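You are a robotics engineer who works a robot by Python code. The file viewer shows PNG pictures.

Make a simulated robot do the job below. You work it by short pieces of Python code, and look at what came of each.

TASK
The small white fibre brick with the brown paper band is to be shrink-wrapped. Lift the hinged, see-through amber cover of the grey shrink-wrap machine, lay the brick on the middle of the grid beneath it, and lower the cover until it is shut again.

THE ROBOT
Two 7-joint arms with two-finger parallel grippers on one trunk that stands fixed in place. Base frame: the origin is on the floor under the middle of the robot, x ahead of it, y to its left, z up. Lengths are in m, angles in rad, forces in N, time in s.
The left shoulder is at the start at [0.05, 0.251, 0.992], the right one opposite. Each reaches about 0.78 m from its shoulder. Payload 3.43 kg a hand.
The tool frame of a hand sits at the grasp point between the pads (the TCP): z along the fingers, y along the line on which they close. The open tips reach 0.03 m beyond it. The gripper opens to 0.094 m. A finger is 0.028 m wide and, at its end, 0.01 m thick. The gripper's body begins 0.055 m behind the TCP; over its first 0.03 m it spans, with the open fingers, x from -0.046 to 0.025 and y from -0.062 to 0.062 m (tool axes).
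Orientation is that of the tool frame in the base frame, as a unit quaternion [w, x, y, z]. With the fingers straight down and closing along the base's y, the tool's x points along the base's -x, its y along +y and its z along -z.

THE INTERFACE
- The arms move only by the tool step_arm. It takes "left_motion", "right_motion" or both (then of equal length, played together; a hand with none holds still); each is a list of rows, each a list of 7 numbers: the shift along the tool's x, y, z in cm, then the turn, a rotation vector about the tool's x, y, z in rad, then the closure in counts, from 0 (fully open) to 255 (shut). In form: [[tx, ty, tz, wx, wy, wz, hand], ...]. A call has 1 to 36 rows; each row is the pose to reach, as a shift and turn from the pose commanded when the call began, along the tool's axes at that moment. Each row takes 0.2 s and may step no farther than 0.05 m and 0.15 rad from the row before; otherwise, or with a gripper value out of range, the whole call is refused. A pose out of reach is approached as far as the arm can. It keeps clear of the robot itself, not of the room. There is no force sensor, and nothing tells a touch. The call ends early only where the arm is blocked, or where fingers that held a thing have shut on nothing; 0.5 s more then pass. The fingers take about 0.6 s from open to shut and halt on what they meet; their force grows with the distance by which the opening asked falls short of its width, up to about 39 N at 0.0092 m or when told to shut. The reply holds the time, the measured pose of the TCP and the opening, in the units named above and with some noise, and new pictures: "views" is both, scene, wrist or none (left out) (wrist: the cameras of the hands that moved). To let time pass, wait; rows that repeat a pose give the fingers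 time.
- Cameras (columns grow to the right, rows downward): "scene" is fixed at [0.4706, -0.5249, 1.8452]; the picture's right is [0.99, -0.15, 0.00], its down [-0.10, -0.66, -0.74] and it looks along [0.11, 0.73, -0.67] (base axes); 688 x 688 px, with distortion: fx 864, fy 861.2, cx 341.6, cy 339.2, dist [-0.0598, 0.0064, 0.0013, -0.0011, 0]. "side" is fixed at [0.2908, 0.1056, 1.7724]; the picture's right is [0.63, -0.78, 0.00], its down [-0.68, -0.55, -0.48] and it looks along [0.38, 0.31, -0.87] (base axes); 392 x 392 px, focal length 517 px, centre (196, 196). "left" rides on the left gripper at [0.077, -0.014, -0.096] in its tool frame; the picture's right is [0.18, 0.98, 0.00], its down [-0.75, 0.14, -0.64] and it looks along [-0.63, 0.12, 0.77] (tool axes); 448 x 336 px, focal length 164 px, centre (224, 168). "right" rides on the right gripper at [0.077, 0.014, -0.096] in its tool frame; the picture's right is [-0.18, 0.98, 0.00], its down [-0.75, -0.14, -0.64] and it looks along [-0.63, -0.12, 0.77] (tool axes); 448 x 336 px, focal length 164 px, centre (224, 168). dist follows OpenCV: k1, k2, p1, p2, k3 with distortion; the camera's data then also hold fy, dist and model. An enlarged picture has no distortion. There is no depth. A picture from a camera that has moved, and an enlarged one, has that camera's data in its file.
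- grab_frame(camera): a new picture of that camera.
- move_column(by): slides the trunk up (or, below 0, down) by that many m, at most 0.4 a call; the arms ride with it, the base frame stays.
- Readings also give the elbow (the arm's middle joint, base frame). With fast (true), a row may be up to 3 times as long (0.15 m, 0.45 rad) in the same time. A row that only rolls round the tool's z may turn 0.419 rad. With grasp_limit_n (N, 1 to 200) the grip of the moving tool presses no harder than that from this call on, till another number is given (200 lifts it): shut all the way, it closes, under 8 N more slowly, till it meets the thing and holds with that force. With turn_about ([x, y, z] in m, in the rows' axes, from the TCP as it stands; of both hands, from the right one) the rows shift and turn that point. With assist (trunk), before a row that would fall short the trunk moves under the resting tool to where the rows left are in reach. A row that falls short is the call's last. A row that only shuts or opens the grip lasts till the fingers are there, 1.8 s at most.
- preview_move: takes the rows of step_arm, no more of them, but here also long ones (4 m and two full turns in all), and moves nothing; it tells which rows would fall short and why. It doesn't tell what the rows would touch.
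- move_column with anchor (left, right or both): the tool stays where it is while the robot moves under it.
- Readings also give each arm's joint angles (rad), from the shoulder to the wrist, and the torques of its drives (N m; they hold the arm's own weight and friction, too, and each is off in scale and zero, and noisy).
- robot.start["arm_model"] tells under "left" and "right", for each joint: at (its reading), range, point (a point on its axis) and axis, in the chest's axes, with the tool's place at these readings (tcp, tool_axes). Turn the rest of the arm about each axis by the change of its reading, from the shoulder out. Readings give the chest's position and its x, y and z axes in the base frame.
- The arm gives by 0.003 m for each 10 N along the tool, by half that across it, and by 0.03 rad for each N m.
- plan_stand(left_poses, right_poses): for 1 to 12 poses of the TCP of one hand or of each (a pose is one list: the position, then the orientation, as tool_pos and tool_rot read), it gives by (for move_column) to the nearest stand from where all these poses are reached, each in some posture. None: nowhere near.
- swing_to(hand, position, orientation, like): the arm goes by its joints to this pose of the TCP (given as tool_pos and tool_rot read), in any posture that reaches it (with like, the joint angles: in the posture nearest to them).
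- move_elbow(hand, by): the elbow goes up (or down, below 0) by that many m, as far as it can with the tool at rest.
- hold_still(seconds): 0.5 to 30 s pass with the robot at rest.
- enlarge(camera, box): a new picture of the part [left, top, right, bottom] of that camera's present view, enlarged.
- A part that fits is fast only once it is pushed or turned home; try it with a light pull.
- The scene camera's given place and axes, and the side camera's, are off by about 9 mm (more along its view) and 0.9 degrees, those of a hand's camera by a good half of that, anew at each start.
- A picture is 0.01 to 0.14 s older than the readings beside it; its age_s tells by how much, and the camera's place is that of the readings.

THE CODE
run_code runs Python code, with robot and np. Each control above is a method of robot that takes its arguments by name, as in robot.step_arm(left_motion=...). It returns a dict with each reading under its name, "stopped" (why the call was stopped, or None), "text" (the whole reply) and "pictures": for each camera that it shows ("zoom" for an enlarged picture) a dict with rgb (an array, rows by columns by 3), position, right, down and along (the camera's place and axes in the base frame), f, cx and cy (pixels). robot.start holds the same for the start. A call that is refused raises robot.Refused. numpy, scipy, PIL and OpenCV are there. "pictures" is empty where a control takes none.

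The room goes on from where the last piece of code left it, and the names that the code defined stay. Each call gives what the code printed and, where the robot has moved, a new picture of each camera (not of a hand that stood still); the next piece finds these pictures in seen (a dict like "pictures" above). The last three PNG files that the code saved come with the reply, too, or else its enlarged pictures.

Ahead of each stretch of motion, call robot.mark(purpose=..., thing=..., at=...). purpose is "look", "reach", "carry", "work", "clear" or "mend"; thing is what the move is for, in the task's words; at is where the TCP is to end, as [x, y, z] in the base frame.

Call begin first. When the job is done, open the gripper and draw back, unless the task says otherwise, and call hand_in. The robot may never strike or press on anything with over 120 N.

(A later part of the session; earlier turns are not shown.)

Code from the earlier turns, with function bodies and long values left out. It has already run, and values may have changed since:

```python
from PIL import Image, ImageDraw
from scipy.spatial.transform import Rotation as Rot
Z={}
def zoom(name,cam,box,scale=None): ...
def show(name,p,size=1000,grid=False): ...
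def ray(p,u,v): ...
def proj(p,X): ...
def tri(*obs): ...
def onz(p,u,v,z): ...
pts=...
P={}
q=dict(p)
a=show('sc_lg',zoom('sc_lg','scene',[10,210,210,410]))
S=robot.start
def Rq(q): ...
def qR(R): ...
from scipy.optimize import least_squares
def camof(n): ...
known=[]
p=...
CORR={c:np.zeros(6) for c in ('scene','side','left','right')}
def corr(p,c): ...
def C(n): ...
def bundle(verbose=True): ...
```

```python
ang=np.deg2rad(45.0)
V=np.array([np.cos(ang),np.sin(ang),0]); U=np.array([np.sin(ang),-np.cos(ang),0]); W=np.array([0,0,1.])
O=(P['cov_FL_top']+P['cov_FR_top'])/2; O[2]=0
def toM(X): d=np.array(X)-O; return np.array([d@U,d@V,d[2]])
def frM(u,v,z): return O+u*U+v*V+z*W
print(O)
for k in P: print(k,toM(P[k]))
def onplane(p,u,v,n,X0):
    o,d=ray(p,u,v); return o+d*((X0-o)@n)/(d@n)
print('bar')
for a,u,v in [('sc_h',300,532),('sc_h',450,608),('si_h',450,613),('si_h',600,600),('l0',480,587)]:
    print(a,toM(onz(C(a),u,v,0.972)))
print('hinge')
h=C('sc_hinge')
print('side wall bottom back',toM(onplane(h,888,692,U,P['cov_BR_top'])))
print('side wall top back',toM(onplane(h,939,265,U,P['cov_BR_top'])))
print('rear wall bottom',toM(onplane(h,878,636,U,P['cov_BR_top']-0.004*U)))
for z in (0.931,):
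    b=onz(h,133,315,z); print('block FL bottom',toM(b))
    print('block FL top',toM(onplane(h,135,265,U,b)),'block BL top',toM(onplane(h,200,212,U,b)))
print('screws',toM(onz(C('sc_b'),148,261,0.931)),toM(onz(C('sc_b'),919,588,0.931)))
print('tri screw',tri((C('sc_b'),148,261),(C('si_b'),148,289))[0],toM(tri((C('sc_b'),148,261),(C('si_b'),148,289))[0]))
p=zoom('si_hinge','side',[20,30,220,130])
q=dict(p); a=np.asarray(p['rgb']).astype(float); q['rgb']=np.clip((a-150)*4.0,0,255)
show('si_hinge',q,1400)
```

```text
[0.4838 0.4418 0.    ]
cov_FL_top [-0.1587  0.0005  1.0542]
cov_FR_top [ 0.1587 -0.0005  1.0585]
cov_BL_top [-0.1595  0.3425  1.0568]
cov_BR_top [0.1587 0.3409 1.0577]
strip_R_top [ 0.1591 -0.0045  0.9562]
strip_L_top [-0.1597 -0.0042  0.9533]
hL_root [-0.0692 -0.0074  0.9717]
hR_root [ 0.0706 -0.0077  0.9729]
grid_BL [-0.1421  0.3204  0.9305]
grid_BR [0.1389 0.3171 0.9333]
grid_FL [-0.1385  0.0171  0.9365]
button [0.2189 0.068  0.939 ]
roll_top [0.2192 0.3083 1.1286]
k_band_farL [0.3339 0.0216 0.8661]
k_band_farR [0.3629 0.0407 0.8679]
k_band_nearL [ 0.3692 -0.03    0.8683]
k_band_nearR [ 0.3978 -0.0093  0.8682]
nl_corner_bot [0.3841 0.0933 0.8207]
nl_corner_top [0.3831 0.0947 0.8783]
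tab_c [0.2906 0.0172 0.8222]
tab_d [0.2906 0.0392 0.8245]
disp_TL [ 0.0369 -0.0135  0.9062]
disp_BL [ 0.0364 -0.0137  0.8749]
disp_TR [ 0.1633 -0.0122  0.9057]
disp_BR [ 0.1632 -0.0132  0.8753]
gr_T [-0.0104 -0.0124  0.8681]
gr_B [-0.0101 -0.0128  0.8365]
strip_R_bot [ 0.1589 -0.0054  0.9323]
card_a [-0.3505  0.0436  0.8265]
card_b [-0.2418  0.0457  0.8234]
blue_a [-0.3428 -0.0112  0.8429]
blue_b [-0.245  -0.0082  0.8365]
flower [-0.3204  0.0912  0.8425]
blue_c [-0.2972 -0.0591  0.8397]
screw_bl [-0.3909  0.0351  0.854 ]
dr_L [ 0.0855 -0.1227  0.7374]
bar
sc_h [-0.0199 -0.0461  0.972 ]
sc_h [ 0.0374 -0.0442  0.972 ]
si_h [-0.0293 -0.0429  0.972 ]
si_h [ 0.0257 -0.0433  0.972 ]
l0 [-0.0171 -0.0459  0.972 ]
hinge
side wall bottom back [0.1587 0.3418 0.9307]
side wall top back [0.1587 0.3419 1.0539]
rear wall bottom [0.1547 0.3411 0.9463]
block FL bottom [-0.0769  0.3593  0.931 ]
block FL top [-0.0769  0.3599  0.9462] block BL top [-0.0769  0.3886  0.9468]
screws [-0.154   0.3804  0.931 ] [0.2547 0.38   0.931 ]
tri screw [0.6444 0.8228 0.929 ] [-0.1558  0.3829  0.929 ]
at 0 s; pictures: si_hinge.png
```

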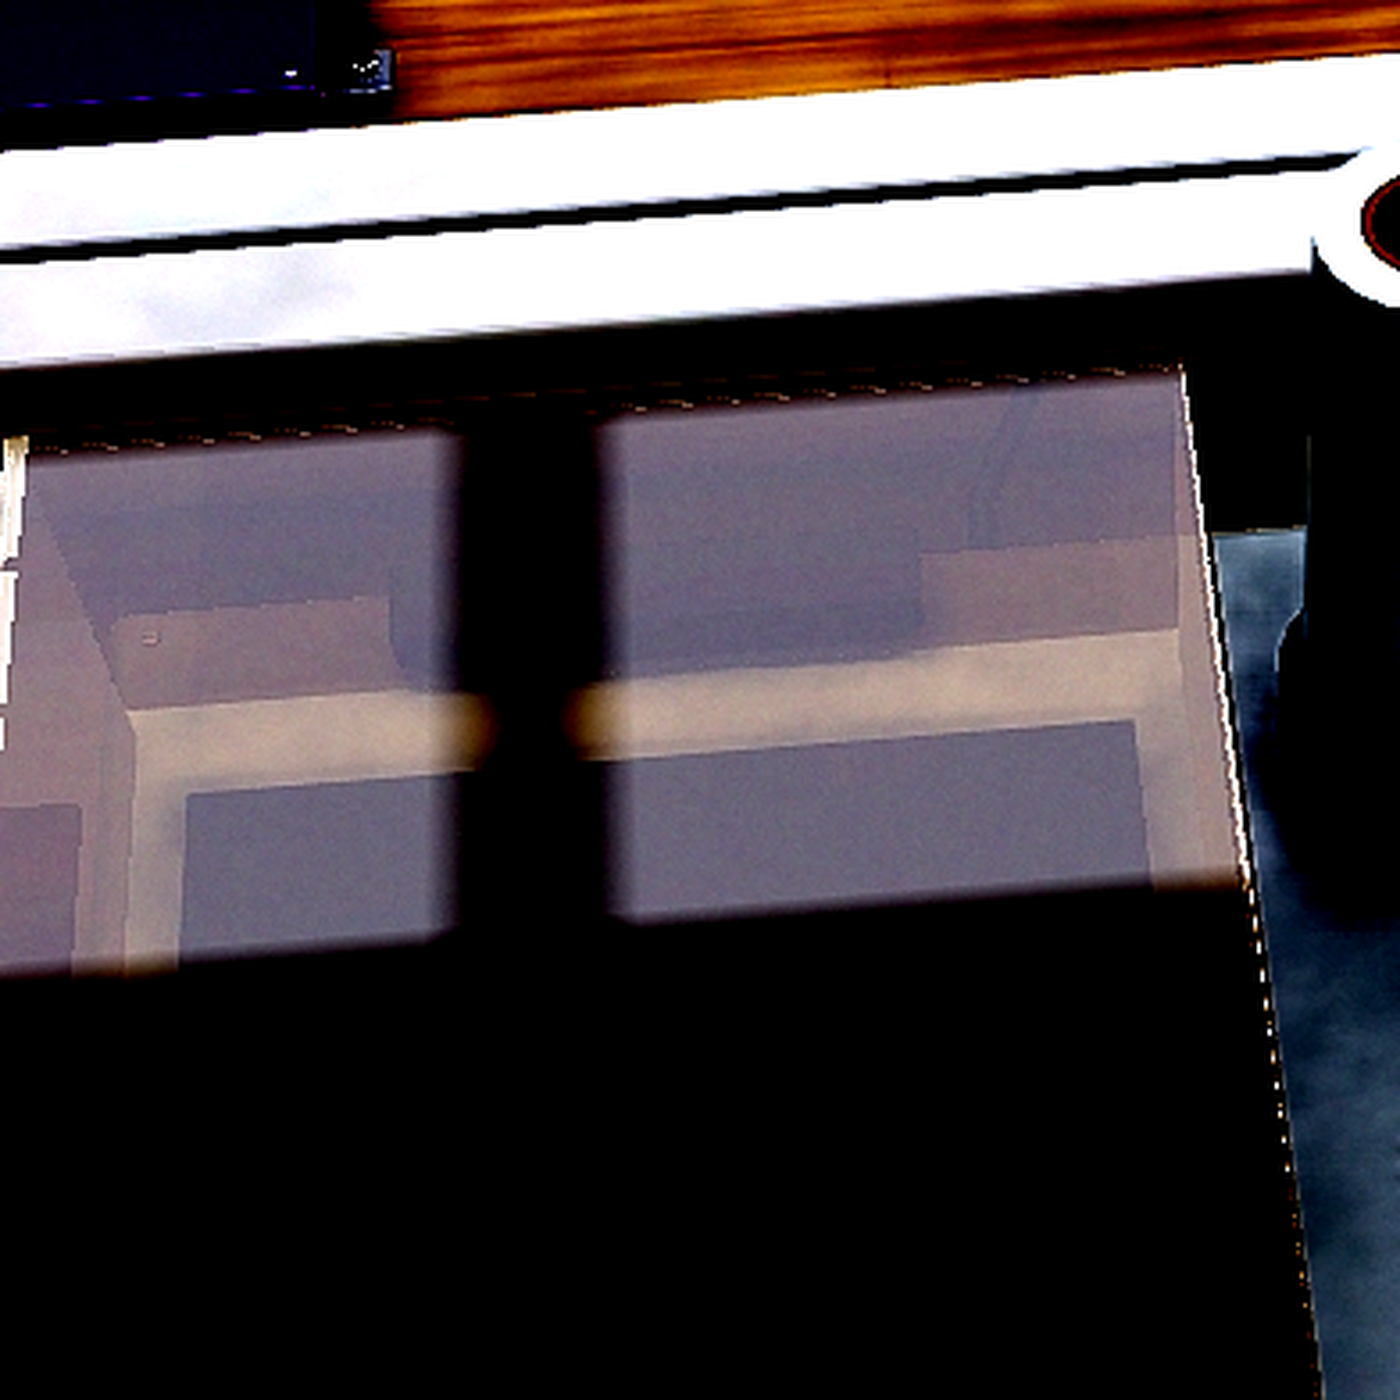

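```python
AM=S['arm_model']['left']
def fk(q,chest_z=0.9925,full=False):
    T=np.eye(4); pts_=[];axs=[]
    for i in range(7):
        a=np.array(AM['axis'][i]);a=a/np.linalg.norm(a);p=np.array(AM['point'][i])
        pts_.append(T[:3,:3]@p+T[:3,3]+[0,0,chest_z]);axs.append(T[:3,:3]@a)
        R=Rot.from_rotvec(a*(q[i]-AM['at'][i])).as_matrix()
        M=np.eye(4);M[:3,:3]=R;M[:3,3]=p-R@p
        T=T@M
    p=T[:3,:3]@np.array(AM['tcp'])+T[:3,3]+[0,0,chest_z]
    R=T[:3,:3]@np.array(AM['tool_axes']).T
    return (p,R,np.array(pts_),np.array(axs)) if full else (p,R)
q0=np.array(S['left_joint angles'])
for e in (0.035,0.1,0.2,0.3,0.4,0.6,2.51):
    q=q0.copy();q[3]=e;_,_,pp,_=fk(q,full=True);print(e,np.linalg.norm(pp[5]-pp[1]))
print(fk(np.zeros(7),full=True))
HV,HZ=0.342,0.944
BAR=np.array([-0.044,0.972])
def bar(th,u=0.0):
    dv,dz=BAR[0]-HV,BAR[1]-HZ
    return frM(u,HV+dv*np.cos(th)+dz*np.sin(th),HZ-dv*np.sin(th)+dz*np.cos(th))
def Rh(pitch,s=1):
    z=V*np.cos(pitch)-W*np.sin(pitch); x=s*U; y=np.cross(z,x); return np.array([x,y,z]).T
def Rk(yaw,pitch):
    d=np.array([np.cos(yaw),np.sin(yaw),0]); z=d*np.cos(pitch)-W*np.sin(pitch); x=d*np.sin(pitch)+W*np.cos(pitch); return np.array([x,np.cross(z,x),z]).T
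d2r=np.deg2rad
def pose(p,R): return [float(x) for x in list(p)+qR(R)]
for s in (1,-1):
  for th,pi in ((0,0),(0,15),(60,20),(70,15),(75,10),(80,0)):
    R=Rh(d2r(pi),s);p=bar(d2r(th))-0.01*R[:,2]
    print(s,th,pi,p,robot.plan_stand(left_poses=[pose(p,R)])['text'])
for pi in (35,40,45):
    print(pi,robot.plan_stand(left_poses=[pose([0.7466,0.187,0.856],Rk(d2r(-10.4),d2r(pi)))])['text'])
```

```text
0.035 0.5861417683145744
0.1 0.5867993817863459
0.2 0.5866012096511279
0.3 0.5849372315194071
0.4 0.5818116098264658
0.6 0.571210348139321
2.51 0.22007180621813816
(array([0.0498, 0.251 , 0.217 ]), array([[-1.    , -0.0001,  0.0001],
       [-0.0001,  1.    , -0.0002],
       [-0.0001, -0.0002, -1.    ]]), array([[0.05  , 0.1867, 0.9925],
       [0.05  , 0.2511, 0.9925],
       [0.05  , 0.2511, 0.9032],
       [0.07  , 0.251 , 0.6949],
       [0.0499, 0.251 , 0.6027],
       [0.0499, 0.2509, 0.407 ],
       [0.0499, 0.251 , 0.352 ]]), array([[ 0.    , -1.    ,  0.    ],
       [ 1.    ,  0.    , -0.    ],
       [ 0.    ,  0.0001,  1.    ],
       [ 0.0001, -1.    ,  0.0001],
       [-0.0001,  0.0002,  1.    ],
       [ 0.0001, -1.    ,  0.0002],
       [-0.0001,  0.0002,  1.    ]]))
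1 0 0 [0.4456 0.4036 0.972 ] by: 0.0
1 0 15 [0.4459 0.4038 0.9746] by: 0.0
1 60 20 [0.5997 0.5576 1.2957] by: 0.2
1 70 15 [0.6441 0.602  1.3189] by: 0.2
1 75 10 [0.6672 0.6251 1.3258] by: None
1 80 0 [0.6907 0.6486 1.329 ] by: None
-1 0 0 [0.4456 0.4036 0.972 ] by: 0.0
-1 0 15 [0.4459 0.4038 0.9746] by: 0.0
-1 60 20 [0.5997 0.5576 1.2957] by: 0.2
-1 70 15 [0.6441 0.602  1.3189] by: 0.2
-1 75 10 [0.6672 0.6251 1.3258] by: None
-1 80 0 [0.6907 0.6486 1.329 ] by: None
35 by: 0.0
40 by: 0.0
45 by: None
at 0 s; pictures: scene, side
```

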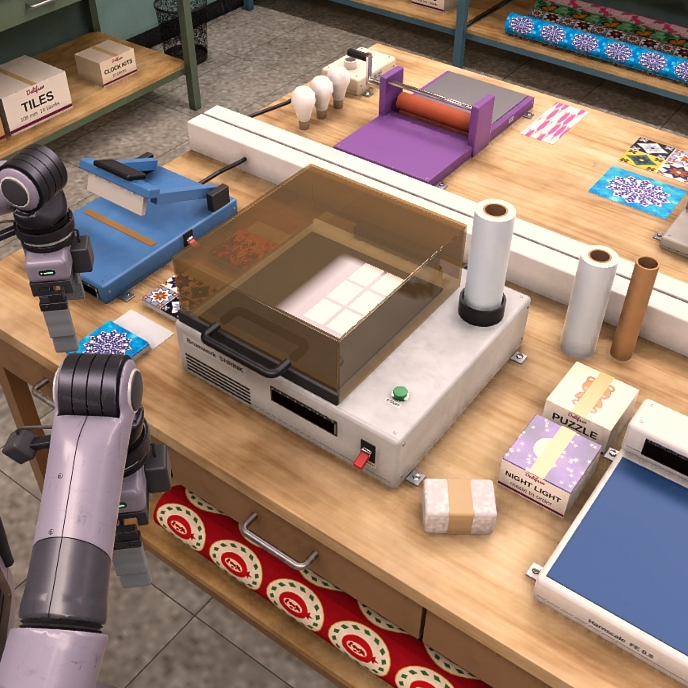

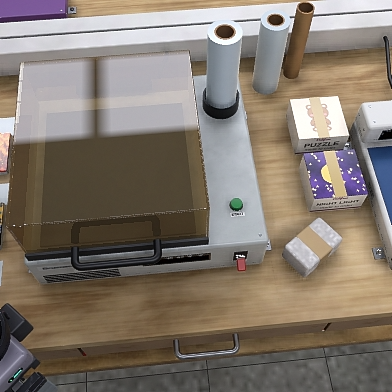

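```python
from scipy.spatial.transform import Slerp
RNG=np.array(AM['range'])
def ik(p,R,q,cz,n=60,bias=0.0):
    q=np.array(q,float)
    for _ in range(n):
        pp,RR,pt,ax=fk(q,cz,True)
        e=np.concatenate([p-pp,0.3*Rot.from_matrix(R@RR.T).as_rotvec()])
        J=np.concatenate([np.cross(ax,pp-pt).T,0.3*ax.T])
        Ji=J.T@np.linalg.inv(J@J.T+1e-4*np.eye(6))
        dq=Ji@e+bias*(np.eye(7)-Ji@J)@(RNG.mean(1)-q)
        dq*=min(1,0.2/np.abs(dq).max())
        q=np.clip(q+dq,RNG[:,0],RNG[:,1])
    return q,np.linalg.norm(e),pt[3]
def to_rows(p0,R0,poses):
    return [[float(x) for x in list(100*R0.T@(p-p0))+list(Rot.from_matrix(R0.T@R).as_rotvec())+[g]] for p,R,g in poses]
def lin(p0,R0,p1,R1,n,g0=0,g1=0):
    sl=Slerp([0,1],Rot.from_matrix([R0,R1]))
    return [(p0+(p1-p0)*t,sl(t).as_matrix(),g0+(g1-g0)*t) for t in np.linspace(0,1,n+1)[1:]]
p0=np.array(S['left_tool_pos']);R0=Rq(S['left_tool_rot'])
for s in (1,-1):
    R1=Rh(d2r(10),s);p1=bar(0)-0.06*R1[:,2]
    ps=lin(p0,R0,p1,R1,20)
    for cz in (0.9925,1.19):
        q=q0.copy()
        for i,(p,R,g) in enumerate(ps):
            q,e,el=ik(p,R,q,cz,20,0.003)
            if i%5==4: print(s,cz,np.round(q,2),round(e,4),el)
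    r=robot.preview_move(left_motion=to_rows(p0,R0,ps))
    print(r['text'], r.keys())
```

```text
1 0.9925 [ 0.5   2.09  0.31  2.02 -0.88  1.63 -2.1 ] 0.0 [-0.0058  0.5067  1.1357]
1 0.9925 [ 0.76  2.05 -0.01  2.36 -1.34  1.24 -1.41] 0.0 [-0.0289  0.516   1.1045]
1 0.9925 [ 0.36  2.17  0.05  2.51 -2.12  1.19 -0.25] 0.0411 [0.0093 0.4961 1.1576]
1 0.9925 [-0.43  2.5   0.38  2.47 -2.34  1.68  0.8 ] 0.0 [0.1674 0.4225 1.2065]
1 1.19 [ 0.9   2.04 -0.63  2.51 -1.35  1.14 -2.01] 0.0032 [-0.0372  0.5217  1.2802]
1 1.19 [ 0.82  2.04 -0.96  2.51 -2.35  0.84 -0.94] 0.1004 [-0.0307  0.5235  1.2808]
1 1.19 [ 0.7   1.5  -1.21  2.51 -2.86  1.54 -0.16] 0.1387 [0.0801 0.5468 1.1651]
1 1.19 [ 1.77  0.73 -2.57  2.25 -2.86  2.01  1.02] 0.0053 [0.2776 0.4416 1.2188]
left hand would fall short: row 14, 15, 16, 17, 18, 19, 20 (row 14: joint 4 at its end (1 is at the shoulder); short by 0.013 m and 0.14 rad; another posture of the arm reaches the last pose; with assist the robot looks for a place from which the rows are in reach) dict_keys(['stopped', 'text', 'left hand would fall short', 'pictures'])
-1 0.9925 [ 0.18  2.32  0.52  1.97 -0.95  1.83 -2.73] 0.0 [0.0301 0.4633 1.2011]
-1 0.9925 [ 0.13  2.43  0.44  2.2  -1.26  1.57 -2.72] 0.0 [0.0373 0.4384 1.2242]
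-1 0.9925 [-0.03  2.57  0.37  2.4  -1.71  1.4  -2.5 ] 0.0017 [0.0753 0.4072 1.2453]
-1 0.9925 [-0.39  2.57  0.34  2.47 -2.31  1.63 -2.28] 0.0033 [0.1646 0.4077 1.219 ]
-1 1.19 [ 0.04  2.1   0.2   2.47 -1.38  1.45 -2.37] 0.0 [0.0637 0.5058 1.3446]
-1 1.19 [-0.34  2.5   0.22  2.51 -1.82  1.22 -2.03] 0.0105 [0.1484 0.4257 1.4109]
-1 1.19 [-0.83  2.57  0.34  2.47 -2.29  1.59 -1.82] 0.003 [0.2498 0.4076 1.3466]
-1 1.19 [-1.15  2.57  0.37  2.26 -2.67  1.93 -1.88] 0.0469 [0.2891 0.4072 1.276 ]
every row is in reach dict_keys(['stopped', 'text', 'every row is in reach', 'pictures'])
at 0 s; pictures: scene, side
```

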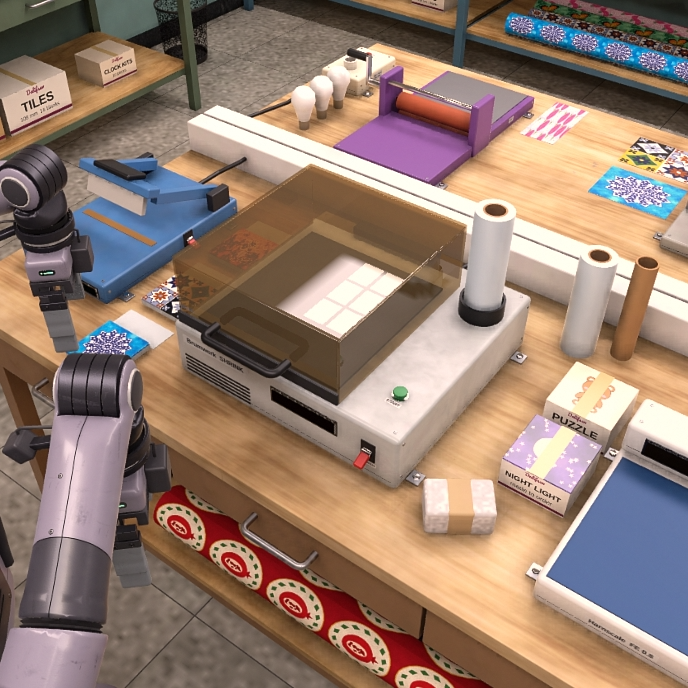

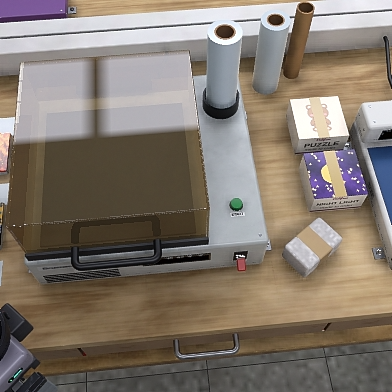

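```python
rng=np.random.default_rng(0)
def sols(p,R,cz,n=60):
    out=[]
    for _ in range(n):
        q=rng.uniform(RNG[:,0],RNG[:,1])*0.8
        q,e,el=ik(p,R,q,cz,60,0.05)
        q,e,el=ik(p,R,q,cz,8,0.0)
        if e<1e-3 and all(np.abs(q-o[0]).max()>0.4 for o in out): out.append((q,el))
    return out
for s in (1,-1):
    R1=Rh(d2r(5),s);p1=bar(0)-0.07*R1[:,2]
    print('A',s)
    for q,el in sols(p1,R1,1.19,25): print(np.round(q,2),el)
    R1=Rh(d2r(20),s);p1=bar(d2r(65))-0.008*R1[:,2]
    print('B',s)
    for q,el in sols(p1,R1,1.19,15): print(np.round(q,2),el)
print('C')
for q,el in sols(np.array([0.7466,0.187,0.856]),Rk(d2r(-10.4),d2r(35)),1.02,15): print(np.round(q,2),el)
print('D')
for q,el in sols(frM(0,0.168,0.97),Rk(d2r(45),d2r(35)),1.02,15): print(np.round(q,2),el)
```

```text
A 1
[ 0.57  0.98 -1.26  2.23 -0.6  -1.97 -2.98] [0.1534 0.4877 1.0408]
[-0.23 -0.4   0.13  2.23 -1.21 -0.59  2.34] [0.0065 0.1371 0.9179]
[-0.24  0.01 -0.1   2.23  1.97  0.99 -0.57] [-0.0007  0.2528  0.8961]
B 1
[ 1.67 -0.04  1.01  1.07  2.03  0.91 -1.81] [0.3456 0.2551 1.2295]
[-0.76  2.35  0.71  1.07  1.08 -0.94  2.75] [0.2102 0.4545 1.3379]
[ 1.78  0.91 -1.24  1.07 -2.63  1.24 -0.72] [0.2423 0.474  1.2381]
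[ 2.05  0.92 -1.73  1.07 -2.41  1.14 -0.58] [0.2253 0.4761 1.2771]
[ 1.41  0.31  0.27  1.07 -0.51 -1.24  1.69] [0.3313 0.3466 1.1631]
A -1
[-0.23 -0.4   0.13  2.23  1.94  0.59  2.34] [0.0064 0.1371 0.9179]
[ 0.11  0.78 -0.72  2.23 -0.85 -1.73 -0.12] [0.0895 0.4519 0.973 ]
[-0.18  0.32 -0.27  2.23 -1.08 -1.28 -0.42] [0.0186 0.3395 0.9069]
B -1
[-0.67  2.44  0.47  1.07  1.22 -0.84 -0.33] [0.209  0.4374 1.3602]
[ 1.48  0.74 -0.55  1.07  0.13 -1.33 -0.99] [0.2774 0.444  1.1861]
[ 1.88 -0.12  1.42  1.07  1.71  0.69  1.24] [0.333  0.2347 1.2826]
[ 1.57  0.82 -0.79  1.07 -2.86  1.31  2.25] [0.2636 0.4589 1.2031]
C
[ 1.26  0.31 -1.05  0.87  0.75 -0.77 -2.75] [0.3278 0.3253 0.941 ]
[ 1.15 -0.36  0.73  0.87 -0.37 -0.92  2.59] [0.3145 0.1574 0.9189]
[ 1.17 -0.38  0.78  0.87  2.74  0.91 -0.57] [0.3145 0.1536 0.9227]
[ 1.29  0.33 -1.14  0.87 -2.35  0.75  0.43] [0.3289 0.3296 0.9491]
D
[ 1.29  0.99 -0.91  1.31 -2.63  1.36  0.94] [0.2234 0.4908 0.9823]
[ 1.23  0.96 -0.81  1.31  0.46 -1.38 -2.24] [0.2268 0.4865 0.9723]
[ 1.29 -0.08  0.91  1.31 -0.88 -1.13  2.93] [0.3394 0.2437 0.9483]
[2.25 0.05 2.48 1.31 0.33 0.15 0.23] [0.2914 0.2777 1.1931]
[ 1.48 -0.19  1.23  1.31  2.05  0.94 -0.36] [0.3454 0.2148 1.0003]
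at 0 s; pictures: none, as the robot has not moved
```

```python
def jpath(qa,qb,cz,n=12):
    L=0;prev=None;A=0
    for t in np.linspace(0,1,n+1):
        p,R,pt,_=fk(qa+(qb-qa)*t,cz,True)
        if prev is not None: L+=np.linalg.norm(p-prev[0]);A+=Rot.from_matrix(R@prev[1].T).magnitude()
        prev=(p,R)
        print(round(t,2),'tcp',p,'M',toM(p),'z',np.round(R[:,2],2),'elb',np.round(pt[3],2))
    print('len',L,'turn',A)
R1=Rh(d2r(10),-1);p1=bar(0)-0.08*R1[:,2]
for seed in ([-0.18,0.32,-0.27,2.23,-1.08,-1.28,-0.42],[0.0,0.6,-0.55,2.23,-0.9,-1.6,-0.2]):
    qa,e,el=ik(p1,R1,seed,1.19);print(qa,e)
    jpath(q0,qa,1.19)
R1=Rh(d2r(10),1)
qa,e,el=ik(p1,R1,[-0.24,0.2,-0.1,2.23,1.97,0.99,-0.57],1.19);print(qa,e)
jpath(q0,qa,1.19)
```

```text
[-0.1612  0.2861 -0.2661  2.2989 -0.991  -1.3507 -0.5447] 1.9398462757986492e-16
0.0 tcp [0.2468 0.3588 1.3365] M [-0.1089 -0.2263  1.3365] z [-0.  0. -1.] elb [0.02 0.47 1.39]
0.08 tcp [0.3014 0.3538 1.2966] M [-0.0667 -0.1912  1.2966] z [ 0.15 -0.25 -0.96] elb [0.03 0.5  1.35]
0.17 tcp [0.3509 0.343  1.2643] M [-0.0241 -0.1638  1.2643] z [ 0.29 -0.48 -0.83] elb [0.05 0.53 1.31]
0.25 tcp [0.3945 0.3309 1.2394] M [ 0.0152 -0.1416  1.2394] z [ 0.42 -0.64 -0.64] elb [0.06 0.54 1.26]
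0.33 tcp [0.4313 0.3214 1.2203] M [ 0.048  -0.1222  1.2203] z [ 0.54 -0.73 -0.41] elb [0.07 0.55 1.21]
0.42 tcp [0.4609 0.3172 1.2045] M [ 0.0719 -0.1043  1.2045] z [ 0.66 -0.73 -0.17] elb [0.07 0.55 1.16]
0.5 tcp [0.4825 0.3196 1.1888] M [ 0.0855 -0.0874  1.1888] z [ 0.77 -0.64  0.06] elb [0.07 0.54 1.11]
0.58 tcp [0.4952 0.3281 1.17  ] M [ 0.0884 -0.0723  1.17  ] z [ 0.86 -0.46  0.23] elb [0.07 0.52 1.06]
0.67 tcp [0.4981 0.3409 1.1455] M [ 0.0814 -0.0613  1.1455] z [ 0.92 -0.22  0.33] elb [0.07 0.49 1.02]
0.75 tcp [0.4901 0.3544 1.1136] M [ 0.0663 -0.0574  1.1136] z [0.94 0.05 0.33] elb [0.06 0.46 0.98]
0.83 tcp [0.4706 0.3642 1.0745] M [ 0.0455 -0.0642  1.0745] z [0.92 0.32 0.24] elb [0.05 0.42 0.95]
0.92 tcp [0.4393 0.3658 1.0306] M [ 0.0223 -0.0852  1.0306] z [0.84 0.55 0.06] elb [0.04 0.38 0.92]
1.0 tcp [0.397  0.355  0.9859] M [-0.     -0.1228  0.9859] z [ 0.7   0.7  -0.17] elb [0.02 0.33 0.9 ]
len 0.5314764018333354 turn 4.875779437494553
[-0.0023  0.6312 -0.5216  2.2989 -0.8471 -1.6572 -0.3123] 3.1605728240564504e-16
0.0 tcp [0.2468 0.3588 1.3365] M [-0.1089 -0.2263  1.3365] z [-0.  0. -1.] elb [0.02 0.47 1.39]
0.08 tcp [0.3033 0.3512 1.2995] M [-0.0636 -0.1917  1.2995] z [ 0.16 -0.25 -0.96] elb [0.03 0.5  1.36]
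0.17 tcp [0.3553 0.3404 1.2712] M [-0.0192 -0.1626  1.2712] z [ 0.32 -0.46 -0.83] elb [0.04 0.52 1.32]
0.25 tcp [0.4015 0.3304 1.2501] M [ 0.0206 -0.137   1.2501] z [ 0.47 -0.61 -0.64] elb [0.05 0.53 1.28]
0.33 tcp [0.441  0.3244 1.2338] M [ 0.0527 -0.1133  1.2338] z [ 0.6  -0.68 -0.41] elb [0.06 0.54 1.24]
0.42 tcp [0.4725 0.3244 1.2191] M [ 0.075  -0.091   1.2191] z [ 0.72 -0.67 -0.18] elb [0.07 0.55 1.2 ]
0.5 tcp [0.4952 0.3305 1.2024] M [ 0.0868 -0.0706  1.2024] z [ 0.83 -0.56  0.03] elb [0.07 0.55 1.16]
0.58 tcp [0.508  0.3413 1.1808] M [ 0.0882 -0.0539  1.1808] z [ 0.9  -0.39  0.18] elb [0.08 0.54 1.12]
0.67 tcp [0.5099 0.3543 1.1524] M [ 0.0803 -0.0434  1.1524] z [ 0.95 -0.16  0.27] elb [0.08 0.52 1.08]
0.75 tcp [0.5001 0.3657 1.1166] M [ 0.0653 -0.0423  1.1166] z [0.96 0.1  0.27] elb [0.08 0.51 1.04]
0.83 tcp [0.4778 0.3718 1.0746] M [ 0.0453 -0.0537  1.0746] z [0.92 0.34 0.18] elb [0.08 0.48 1.  ]
0.92 tcp [0.4433 0.369  1.0296] M [ 0.0228 -0.0801  1.0296] z [0.83 0.55 0.03] elb [0.07 0.45 0.97]
1.0 tcp [0.397  0.355  0.9859] M [ 0.     -0.1228  0.9859] z [ 0.7   0.7  -0.17] elb [0.07 0.42 0.94]
len 0.5540541793984458 turn 4.8997337623940425
[-0.211   0.0533 -0.1408  2.2996  2.0932  1.1412 -0.6795] 6.439436345162915e-16
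0.0 tcp [0.2468 0.3588 1.3365] M [-0.1089 -0.2263  1.3365] z [-0.  0. -1.] elb [0.02 0.47 1.39]
0.08 tcp [0.2436 0.3357 1.3022] M [-0.0948 -0.2448  1.3022] z [-0.16 -0.36 -0.92] elb [0.04 0.5  1.35]
0.17 tcp [0.2347 0.3137 1.2891] M [-0.0856 -0.2667  1.2891] z [-0.33 -0.66 -0.68] elb [0.05 0.53 1.3 ]
0.25 tcp [0.226  0.3024 1.2939] M [-0.0838 -0.2808  1.2939] z [-0.47 -0.82 -0.32] elb [0.06 0.54 1.24]
0.33 tcp [0.2231 0.3084 1.3079] M [-0.09   -0.2786  1.3079] z [-0.55 -0.83  0.1 ] elb [0.07 0.55 1.19]
0.42 tcp [0.2298 0.3328 1.3197] M [-0.1026 -0.2567  1.3197] z [-0.54 -0.67  0.5 ] elb [0.07 0.54 1.13]
0.5 tcp [0.2469 0.371  1.3181] M [-0.1175 -0.2176  1.3181] z [-0.46 -0.38  0.8 ] elb [0.07 0.53 1.08]
0.58 tcp [0.2727 0.4137 1.2952] M [-0.1294 -0.1691  1.2952] z [-0.29 -0.01  0.96] elb [0.07 0.5  1.03]
0.67 tcp [0.3035 0.4489 1.2486] M [-0.1326 -0.1225  1.2486] z [-0.08  0.36  0.93] elb [0.06 0.46 0.98]
0.75 tcp [0.3345 0.4655 1.1828] M [-0.1224 -0.0889  1.1828] z [0.15 0.65 0.75] elb [0.05 0.42 0.95]
0.83 tcp [0.3617 0.4555 1.108 ] M [-0.0961 -0.0767  1.108 ] z [0.36 0.82 0.45] elb [0.03 0.37 0.92]
0.92 tcp [0.3827 0.4171 1.0378] M [-0.0541 -0.089   1.0378] z [0.55 0.83 0.12] elb [0.02 0.32 0.9 ]
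1.0 tcp [0.397  0.355  0.9859] M [ 0.     -0.1228  0.9859] z [ 0.7   0.7  -0.17] elb [0.01 0.26 0.9 ]
len 0.6095572666787403 turn 5.54333382256143
at 0 s; pictures: none, as the robot has not moved
```

```python
q=q0.copy()
for cz in np.linspace(0.9925,1.19,20): q,e,el=ik(p0,R0,q,cz,10,0.003)
print(q,e,el)
R1=Rh(d2r(8),-1);p1=bar(0)-0.10*R1[:,2]
qa,e,el=ik(p1,R1,[-0.18,0.32,-0.27,2.23,-1.08,-1.28,-0.42],1.19);print(qa,e)
jpath(q,qa,1.19)
print('table edge', toM(onz(C('si_h'),500,967,0.822)), toM(onz(C('si_h'),950,906,0.822)))
```

```text
[ 0.5121  1.7133  0.0405  2.3493 -1.0757  1.86   -2.322 ] 3.753505922490108e-06 [0.0464 0.5456 1.2372]
[-0.2062  0.2729 -0.3236  2.3192 -1.0948 -1.3544 -0.5048] 6.059756359466349e-16
0.0 tcp [0.2463 0.3582 1.1389] M [-0.1089 -0.227   1.1389] z [ 0. -0. -1.] elb [0.05 0.55 1.24]
0.08 tcp [0.2795 0.3035 1.1187] M [-0.0467 -0.2422  1.1187] z [ 0.09 -0.3  -0.95] elb [0.06 0.55 1.2 ]
0.17 tcp [0.3072 0.2508 1.1152] M [ 0.0102 -0.26    1.1152] z [ 0.16 -0.58 -0.8 ] elb [0.08 0.55 1.17]
0.25 tcp [0.3319 0.2073 1.1258] M [ 0.0584 -0.2732  1.1258] z [ 0.23 -0.79 -0.57] elb [0.09 0.54 1.13]
0.33 tcp [0.356  0.1787 1.1454] M [ 0.0957 -0.2764  1.1454] z [ 0.31 -0.9  -0.29] elb [0.1  0.53 1.1 ]
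0.42 tcp [0.3805 0.1679 1.167 ] M [ 0.1206 -0.2667  1.167 ] z [ 0.42 -0.91 -0.01] elb [0.1  0.52 1.06]
0.5 tcp [0.4051 0.1753 1.1833] M [ 0.1327 -0.2441  1.1833] z [ 0.55 -0.8   0.24] elb [0.09 0.5  1.03]
0.58 tcp [0.4275 0.1982 1.1878] M [ 0.1324 -0.2121  1.1878] z [ 0.68 -0.6   0.42] elb [0.09 0.48 1.  ]
0.67 tcp [0.4442 0.2317 1.1761] M [ 0.1206 -0.1766  1.1761] z [ 0.8  -0.33  0.5 ] elb [0.08 0.45 0.97]
0.75 tcp [0.4513 0.2693 1.1467] M [ 0.0989 -0.145   1.1467] z [ 0.88 -0.02  0.47] elb [0.06 0.42 0.95]
0.83 tcp [0.4448 0.3041 1.1016] M [ 0.0697 -0.125   1.1016] z [0.9  0.27 0.33] elb [0.05 0.39 0.93]
0.92 tcp [0.4221 0.3295 1.0455] M [ 0.0357 -0.123   1.0455] z [0.84 0.52 0.12] elb [0.03 0.36 0.91]
1.0 tcp [0.3827 0.3406 0.9859] M [-0.     -0.143   0.9859] z [ 0.7   0.7  -0.14] elb [0.01 0.33 0.9 ]
len 0.59999131147918 turn 4.785884845637687
table edge [-0.0346 -0.1358  0.822 ] [ 0.1487 -0.1291  0.822 ]
at 0 s; pictures: none, as the robot has not moved
```

```python
R1=Rh(d2r(5),-1);p1=bar(0)-0.10*R1[:,2]
robot.mark(purpose="reach",thing="handle of the amber cover",at=[float(x) for x in bar(0)])
r=robot.move_column(by=0.2,anchor="left");print(r['text'])
cz=r['chest position'][2]
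qa,e,el=ik(p1,R1,[-0.18,0.32,-0.27,2.23,-1.08,-1.28,-0.42],cz);print(qa,e)
qn=np.array(r['left_joint angles'])
vmax=max(toM(fk(qn+(qa-qn)*t,cz)[0])[1] for t in np.linspace(0,1,30));print(vmax)
if r['stopped'] is None and vmax<-0.09:
    r=robot.swing_to(hand="left",position=[float(x) for x in p1],orientation=[float(x) for x in qR(R1)],like=[float(x) for x in qa]);print(r['text'])
```

```text
clock: 3.4
left_tool_pos: [0.2475, 0.3576, 1.1379]
left_tool_rot: [0.001, 0.0, 1.0, 0.0]
left_finger_gap: 0.0939
left_joint angles: [0.52, 1.785, -0.014, 2.353, -1.066, 1.785, -2.363]
left_joint torques: [3.63, 6.14, 4.55, -2.21, -0.11, 0.06, 0.03]
left_elbow: [0.0365, 0.542, 1.2554]
right_tool_pos: [0.3414, 0.0114, 1.3289]
right_tool_rot: [0.0, -0.001, 1.0, 0.0]
right_finger_gap: 0.0938
right_joint angles: [2.265, 0.017, -1.332, 1.171, -0.965, 2.011, -1.763]
right_joint torques: [9.38, 2.21, 4.02, -0.45, -0.04, -0.02, 0.04]
right_elbow: [0.277, -0.2381, 1.3845]
trunk travel left (down, up): [-0.408, 0.024]
chest position: [-0.001, 0.0006, 1.1927]
chest axes: [[1.0, 0.0, 0.0], [0.0, 1.0, 0.0], [0.0, 0.0, 1.0]]
[-0.2309  0.2857 -0.3384  2.2754 -1.1713 -1.3185 -0.4198] 2.4113969648989917e-16
-0.1229290803750727
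clock: 8.5
left_tool_pos: [0.3815, 0.3404, 0.9804]
left_tool_rot: [0.26, 0.283, 0.682, 0.623]
left_finger_gap: 0.0939
left_joint angles: [0.106, 0.757, -0.798, 2.279, -0.923, -1.813, -0.138]
left_joint torques: [4.91, 4.2, 3.92, 4.75, -0.97, 0.33, -0.02]
left_elbow: [0.087, 0.4419, 0.9716]
right_tool_pos: [0.3413, 0.0115, 1.3291]
right_tool_rot: [0.0, -0.001, 1.0, 0.0]
right_finger_gap: 0.0938
right_joint angles: [2.267, 0.017, -1.332, 1.169, -0.965, 2.012, -1.765]
right_joint torques: [9.67, 2.48, 3.53, -0.96, 0.09, -0.04, -0.03]
right_elbow: [0.277, -0.2381, 1.3845]
trunk travel left (down, up): [-0.408, 0.024]
chest position: [-0.001, 0.0006, 1.1925]
chest axes: [[1.0, 0.0, 0.0], [0.0, 1.0, 0.0], [0.0, 0.0, 1.0]]
at 8 s; pictures: scene, right, left, side
```

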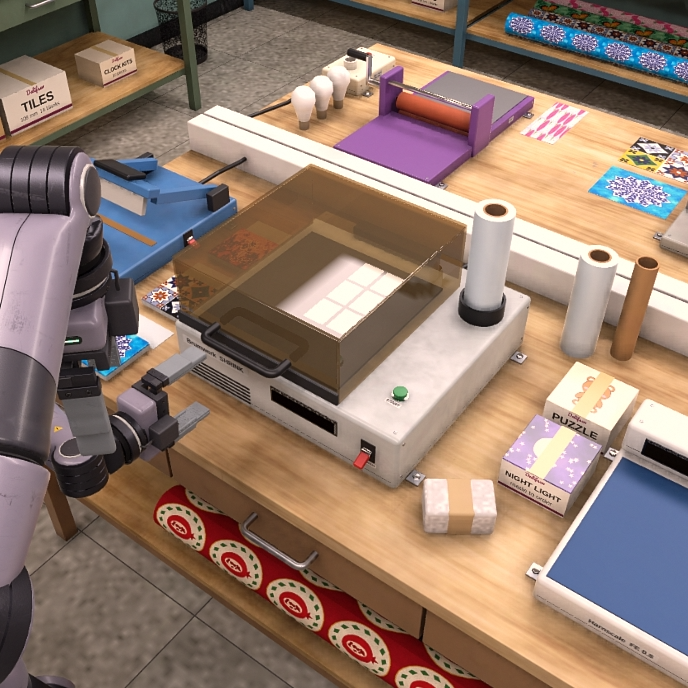

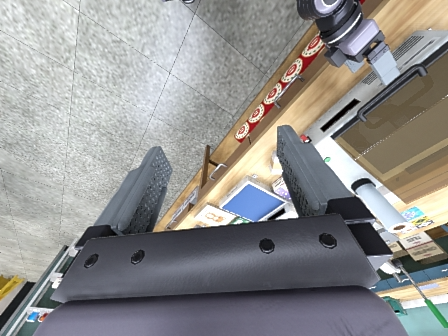

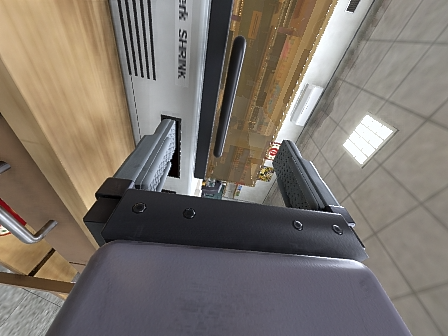

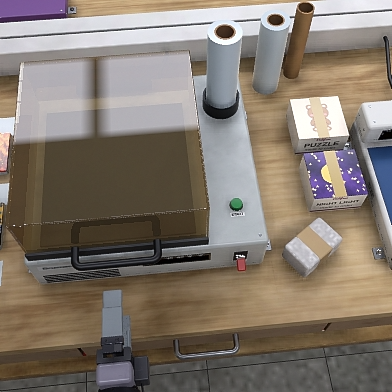

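```python
cmd=(p1.copy(),R1.copy()); last=r
def overlay(name,segs=(),dots=(),col=(0,255,0)):
    p=C(name); im=Image.fromarray(Z[name]['rgb']).copy(); d=ImageDraw.Draw(im)
    for a,b in segs: d.line([tuple(proj(p,a)),tuple(proj(p,b))],fill=col,width=1)
    for a in dots:
        u,v=proj(p,a); d.ellipse([u-3,v-3,u+3,v+3],outline=(255,0,0))
    im.save(name+'.png')
def covpt(u,v,z,th):
    dv,dz=v-HV,z-HZ
    return frM(u,HV+dv*np.cos(th)+dz*np.sin(th),HZ-dv*np.sin(th)+dz*np.cos(th))
def covsegs(th):
    c=lambda *a:covpt(*a,th); s=[]
    s+=[(c(-.07,BAR[0],BAR[1]),c(.07,BAR[0],BAR[1])),(c(-.07,BAR[0],BAR[1]),c(-.07,-.005,BAR[1])),(c(.07,BAR[0],BAR[1]),c(.07,-.005,BAR[1]))]
    for u in(-.159,.159):
        s+=[(c(u,0,.931),c(u,0,1.057)),(c(u,0,1.057),c(u,.342,1.057)),(c(u,.342,1.057),c(u,.342,.931)),(c(u,.342,.931),c(u,0,.931))]
    for v,z in((0,.931),(0,1.057),(.342,1.057)): s.append((c(-.159,v,z),c(.159,v,z)))
    return s
def tips(r):
    p=np.array(r['left_tool_pos']);R=Rq(r['left_tool_rot']);g=r['left_finger_gap']/2
    return [p+R@np.array([sx*0.014,sy*(g+t),0.029]) for sx in(-1,1) for sy in(-1,1) for t in(0,0.01)]
show('l1',zoom('l1','left',[80,0,360,210]),1200)
show('si_1',zoom('si_1','side',[30,200,200,370]))
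show('sc_1',zoom('sc_1','scene',[130,290,300,460]))
for n in('l1','si_1','sc_1'): overlay(n,covsegs(0)[:3],tips(r)+[P[k] for k in P if k.startswith(('disp','gr_','strip_R'))])
```

```text
at 8 s; pictures: l1.png, si_1.png, sc_1.png
```

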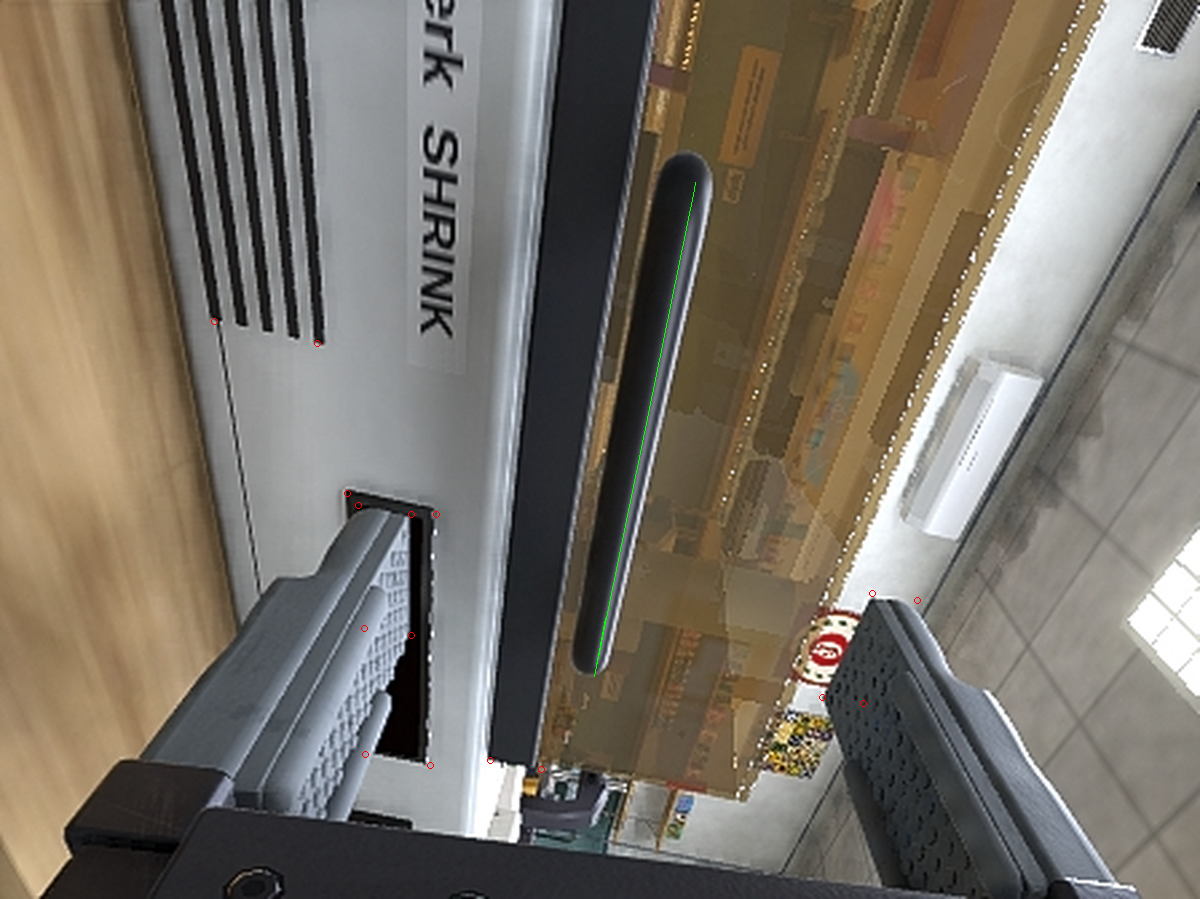

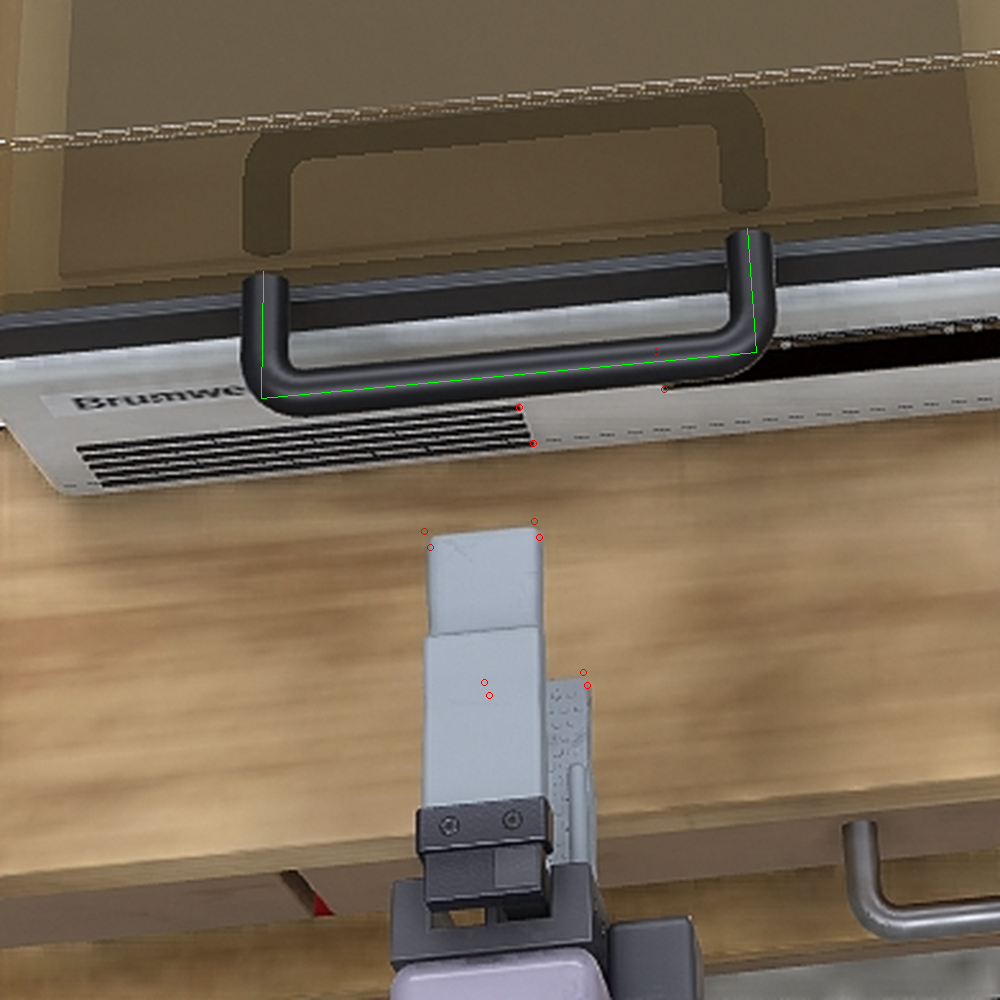

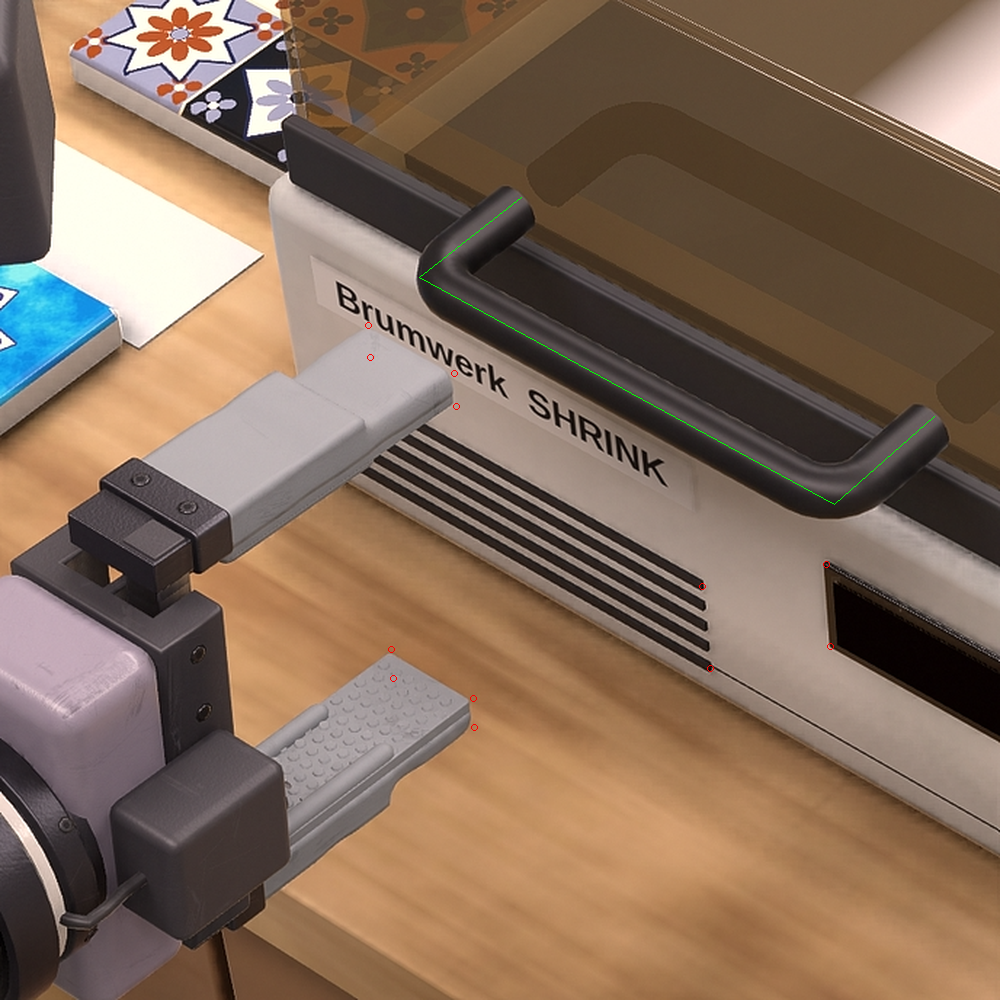

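```python
BAR=np.array([-0.0425,0.9707])
def cnt(gap): return float(np.clip(255*(1-gap/0.094),0,255))
def go(poses,**kw):
    global cmd,last
    rows=to_rows(cmd[0],cmd[1],poses)
    r=robot.step_arm(left_motion=rows,**kw)
    last=r
    p=np.array(r['left_tool_pos']);R=Rq(r['left_tool_rot'])
    print('stopped',r['stopped'],'| M',toM(p),'err(mm,M)',np.round(1000*(toM(p)-toM(poses[-1][0])),1),'rot err',np.round(Rot.from_matrix(poses[-1][1].T@R).as_rotvec(),3),'gap',r['left_finger_gap'])
    print('q',r['left_joint angles'],'tau',r['left_joint torques'],'chest',r['chest position'],'elbow',r['left_elbow'])
    cmd=(poses[-1][0].copy(),poses[-1][1].copy()) if r['stopped'] is None else (p,R)
    return r
def pv(poses): print(robot.preview_move(left_motion=to_rows(cmd[0],cmd[1],poses))['text'])
def pitch_of(thd): return d2r(np.interp(thd,[0,25,55,65,70,80],[5,22,26,20,14,0]))
def hpose(thd,g=255,back=0.002):
    R=Rh(pitch_of(thd),-1); return (bar(d2r(thd))-back*R[:,2],R,g)
app=[hpose(0,cnt(g),b) for b,g in ((0.085,0.06),(0.062,0.04),(0.04,0.04),(0.021,0.04),(0.008,0.04),(0.002,0.04))]
pv(app+[hpose(t) for t in range(5,80,5)])
r=go(app+[hpose(0,255)],grasp_limit_n=15)
```

```text
every row is in reach
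stopped None | M [ 0.0023 -0.044   0.9719] err(mm,M) [2.3 0.4 1. ] rot err [-0.002  0.001 -0.002] gap 0.0181
q [0.143, 0.815, -0.588, 2.046, -0.737, -1.531, -0.063] tau [9.39, 6.49, 6.9, 5.46, -1.99, 0.18, -0.11] chest [-0.0007, 0.0009, 1.1927] elbow [0.0974, 0.462, 0.9869]
at 14 s; pictures: scene, left, side
```

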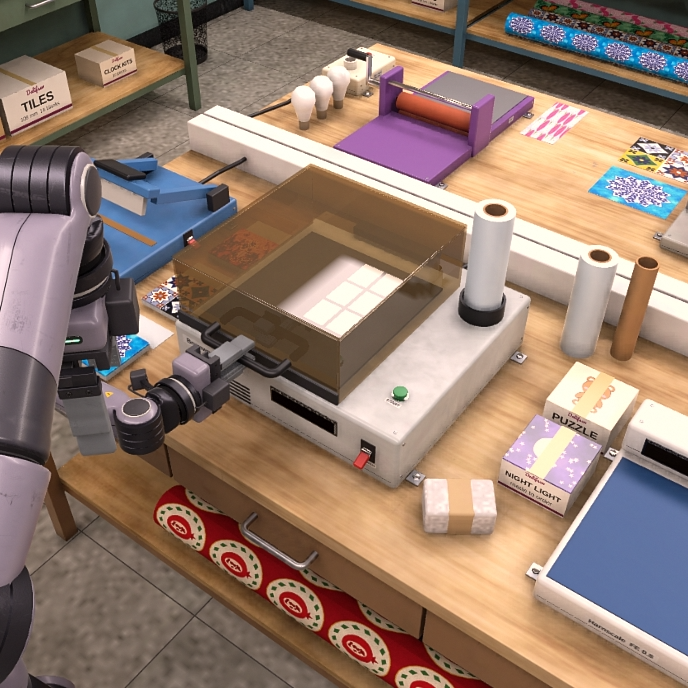

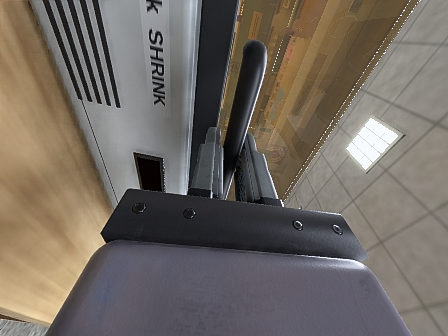

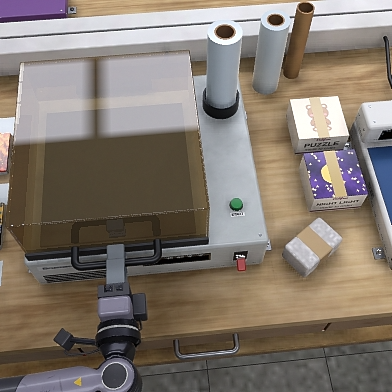

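```python
def ease(a,b,n):
    t=np.linspace(0,1,n+1)[1:]; return a+(b-a)*(0.35*t+0.65*(3*t*t-2*t**3))
robot.mark(purpose="work",thing="amber cover of the shrink-wrap machine",at=[float(x) for x in hpose(65)[0]])
r=go([hpose(t) for t in ease(0,38,14)])
show('sc_2',zoom('sc_2','scene',[160,10,560,410]),1300)
show('si_2',zoom('si_2','side',[0,0,300,300]),1200)
```

```text
stopped None | M [0.0005 0.0482 1.2073] err(mm,M) [ 0.5 -5.4  4.7] rot err [-0.005 -0.004 -0.002] gap 0.0156
q [0.899, 0.824, -0.295, 1.911, 0.087, -1.785, -0.785] tau [12.03, 5.99, 6.01, 1.19, -1.5, 1.53, 0.05] chest [-0.0012, 0.0002, 1.1928] elbow [0.224, 0.4651, 1.0775]
at 17 s; pictures: scene, left, side, sc_2.png, si_2.png
```

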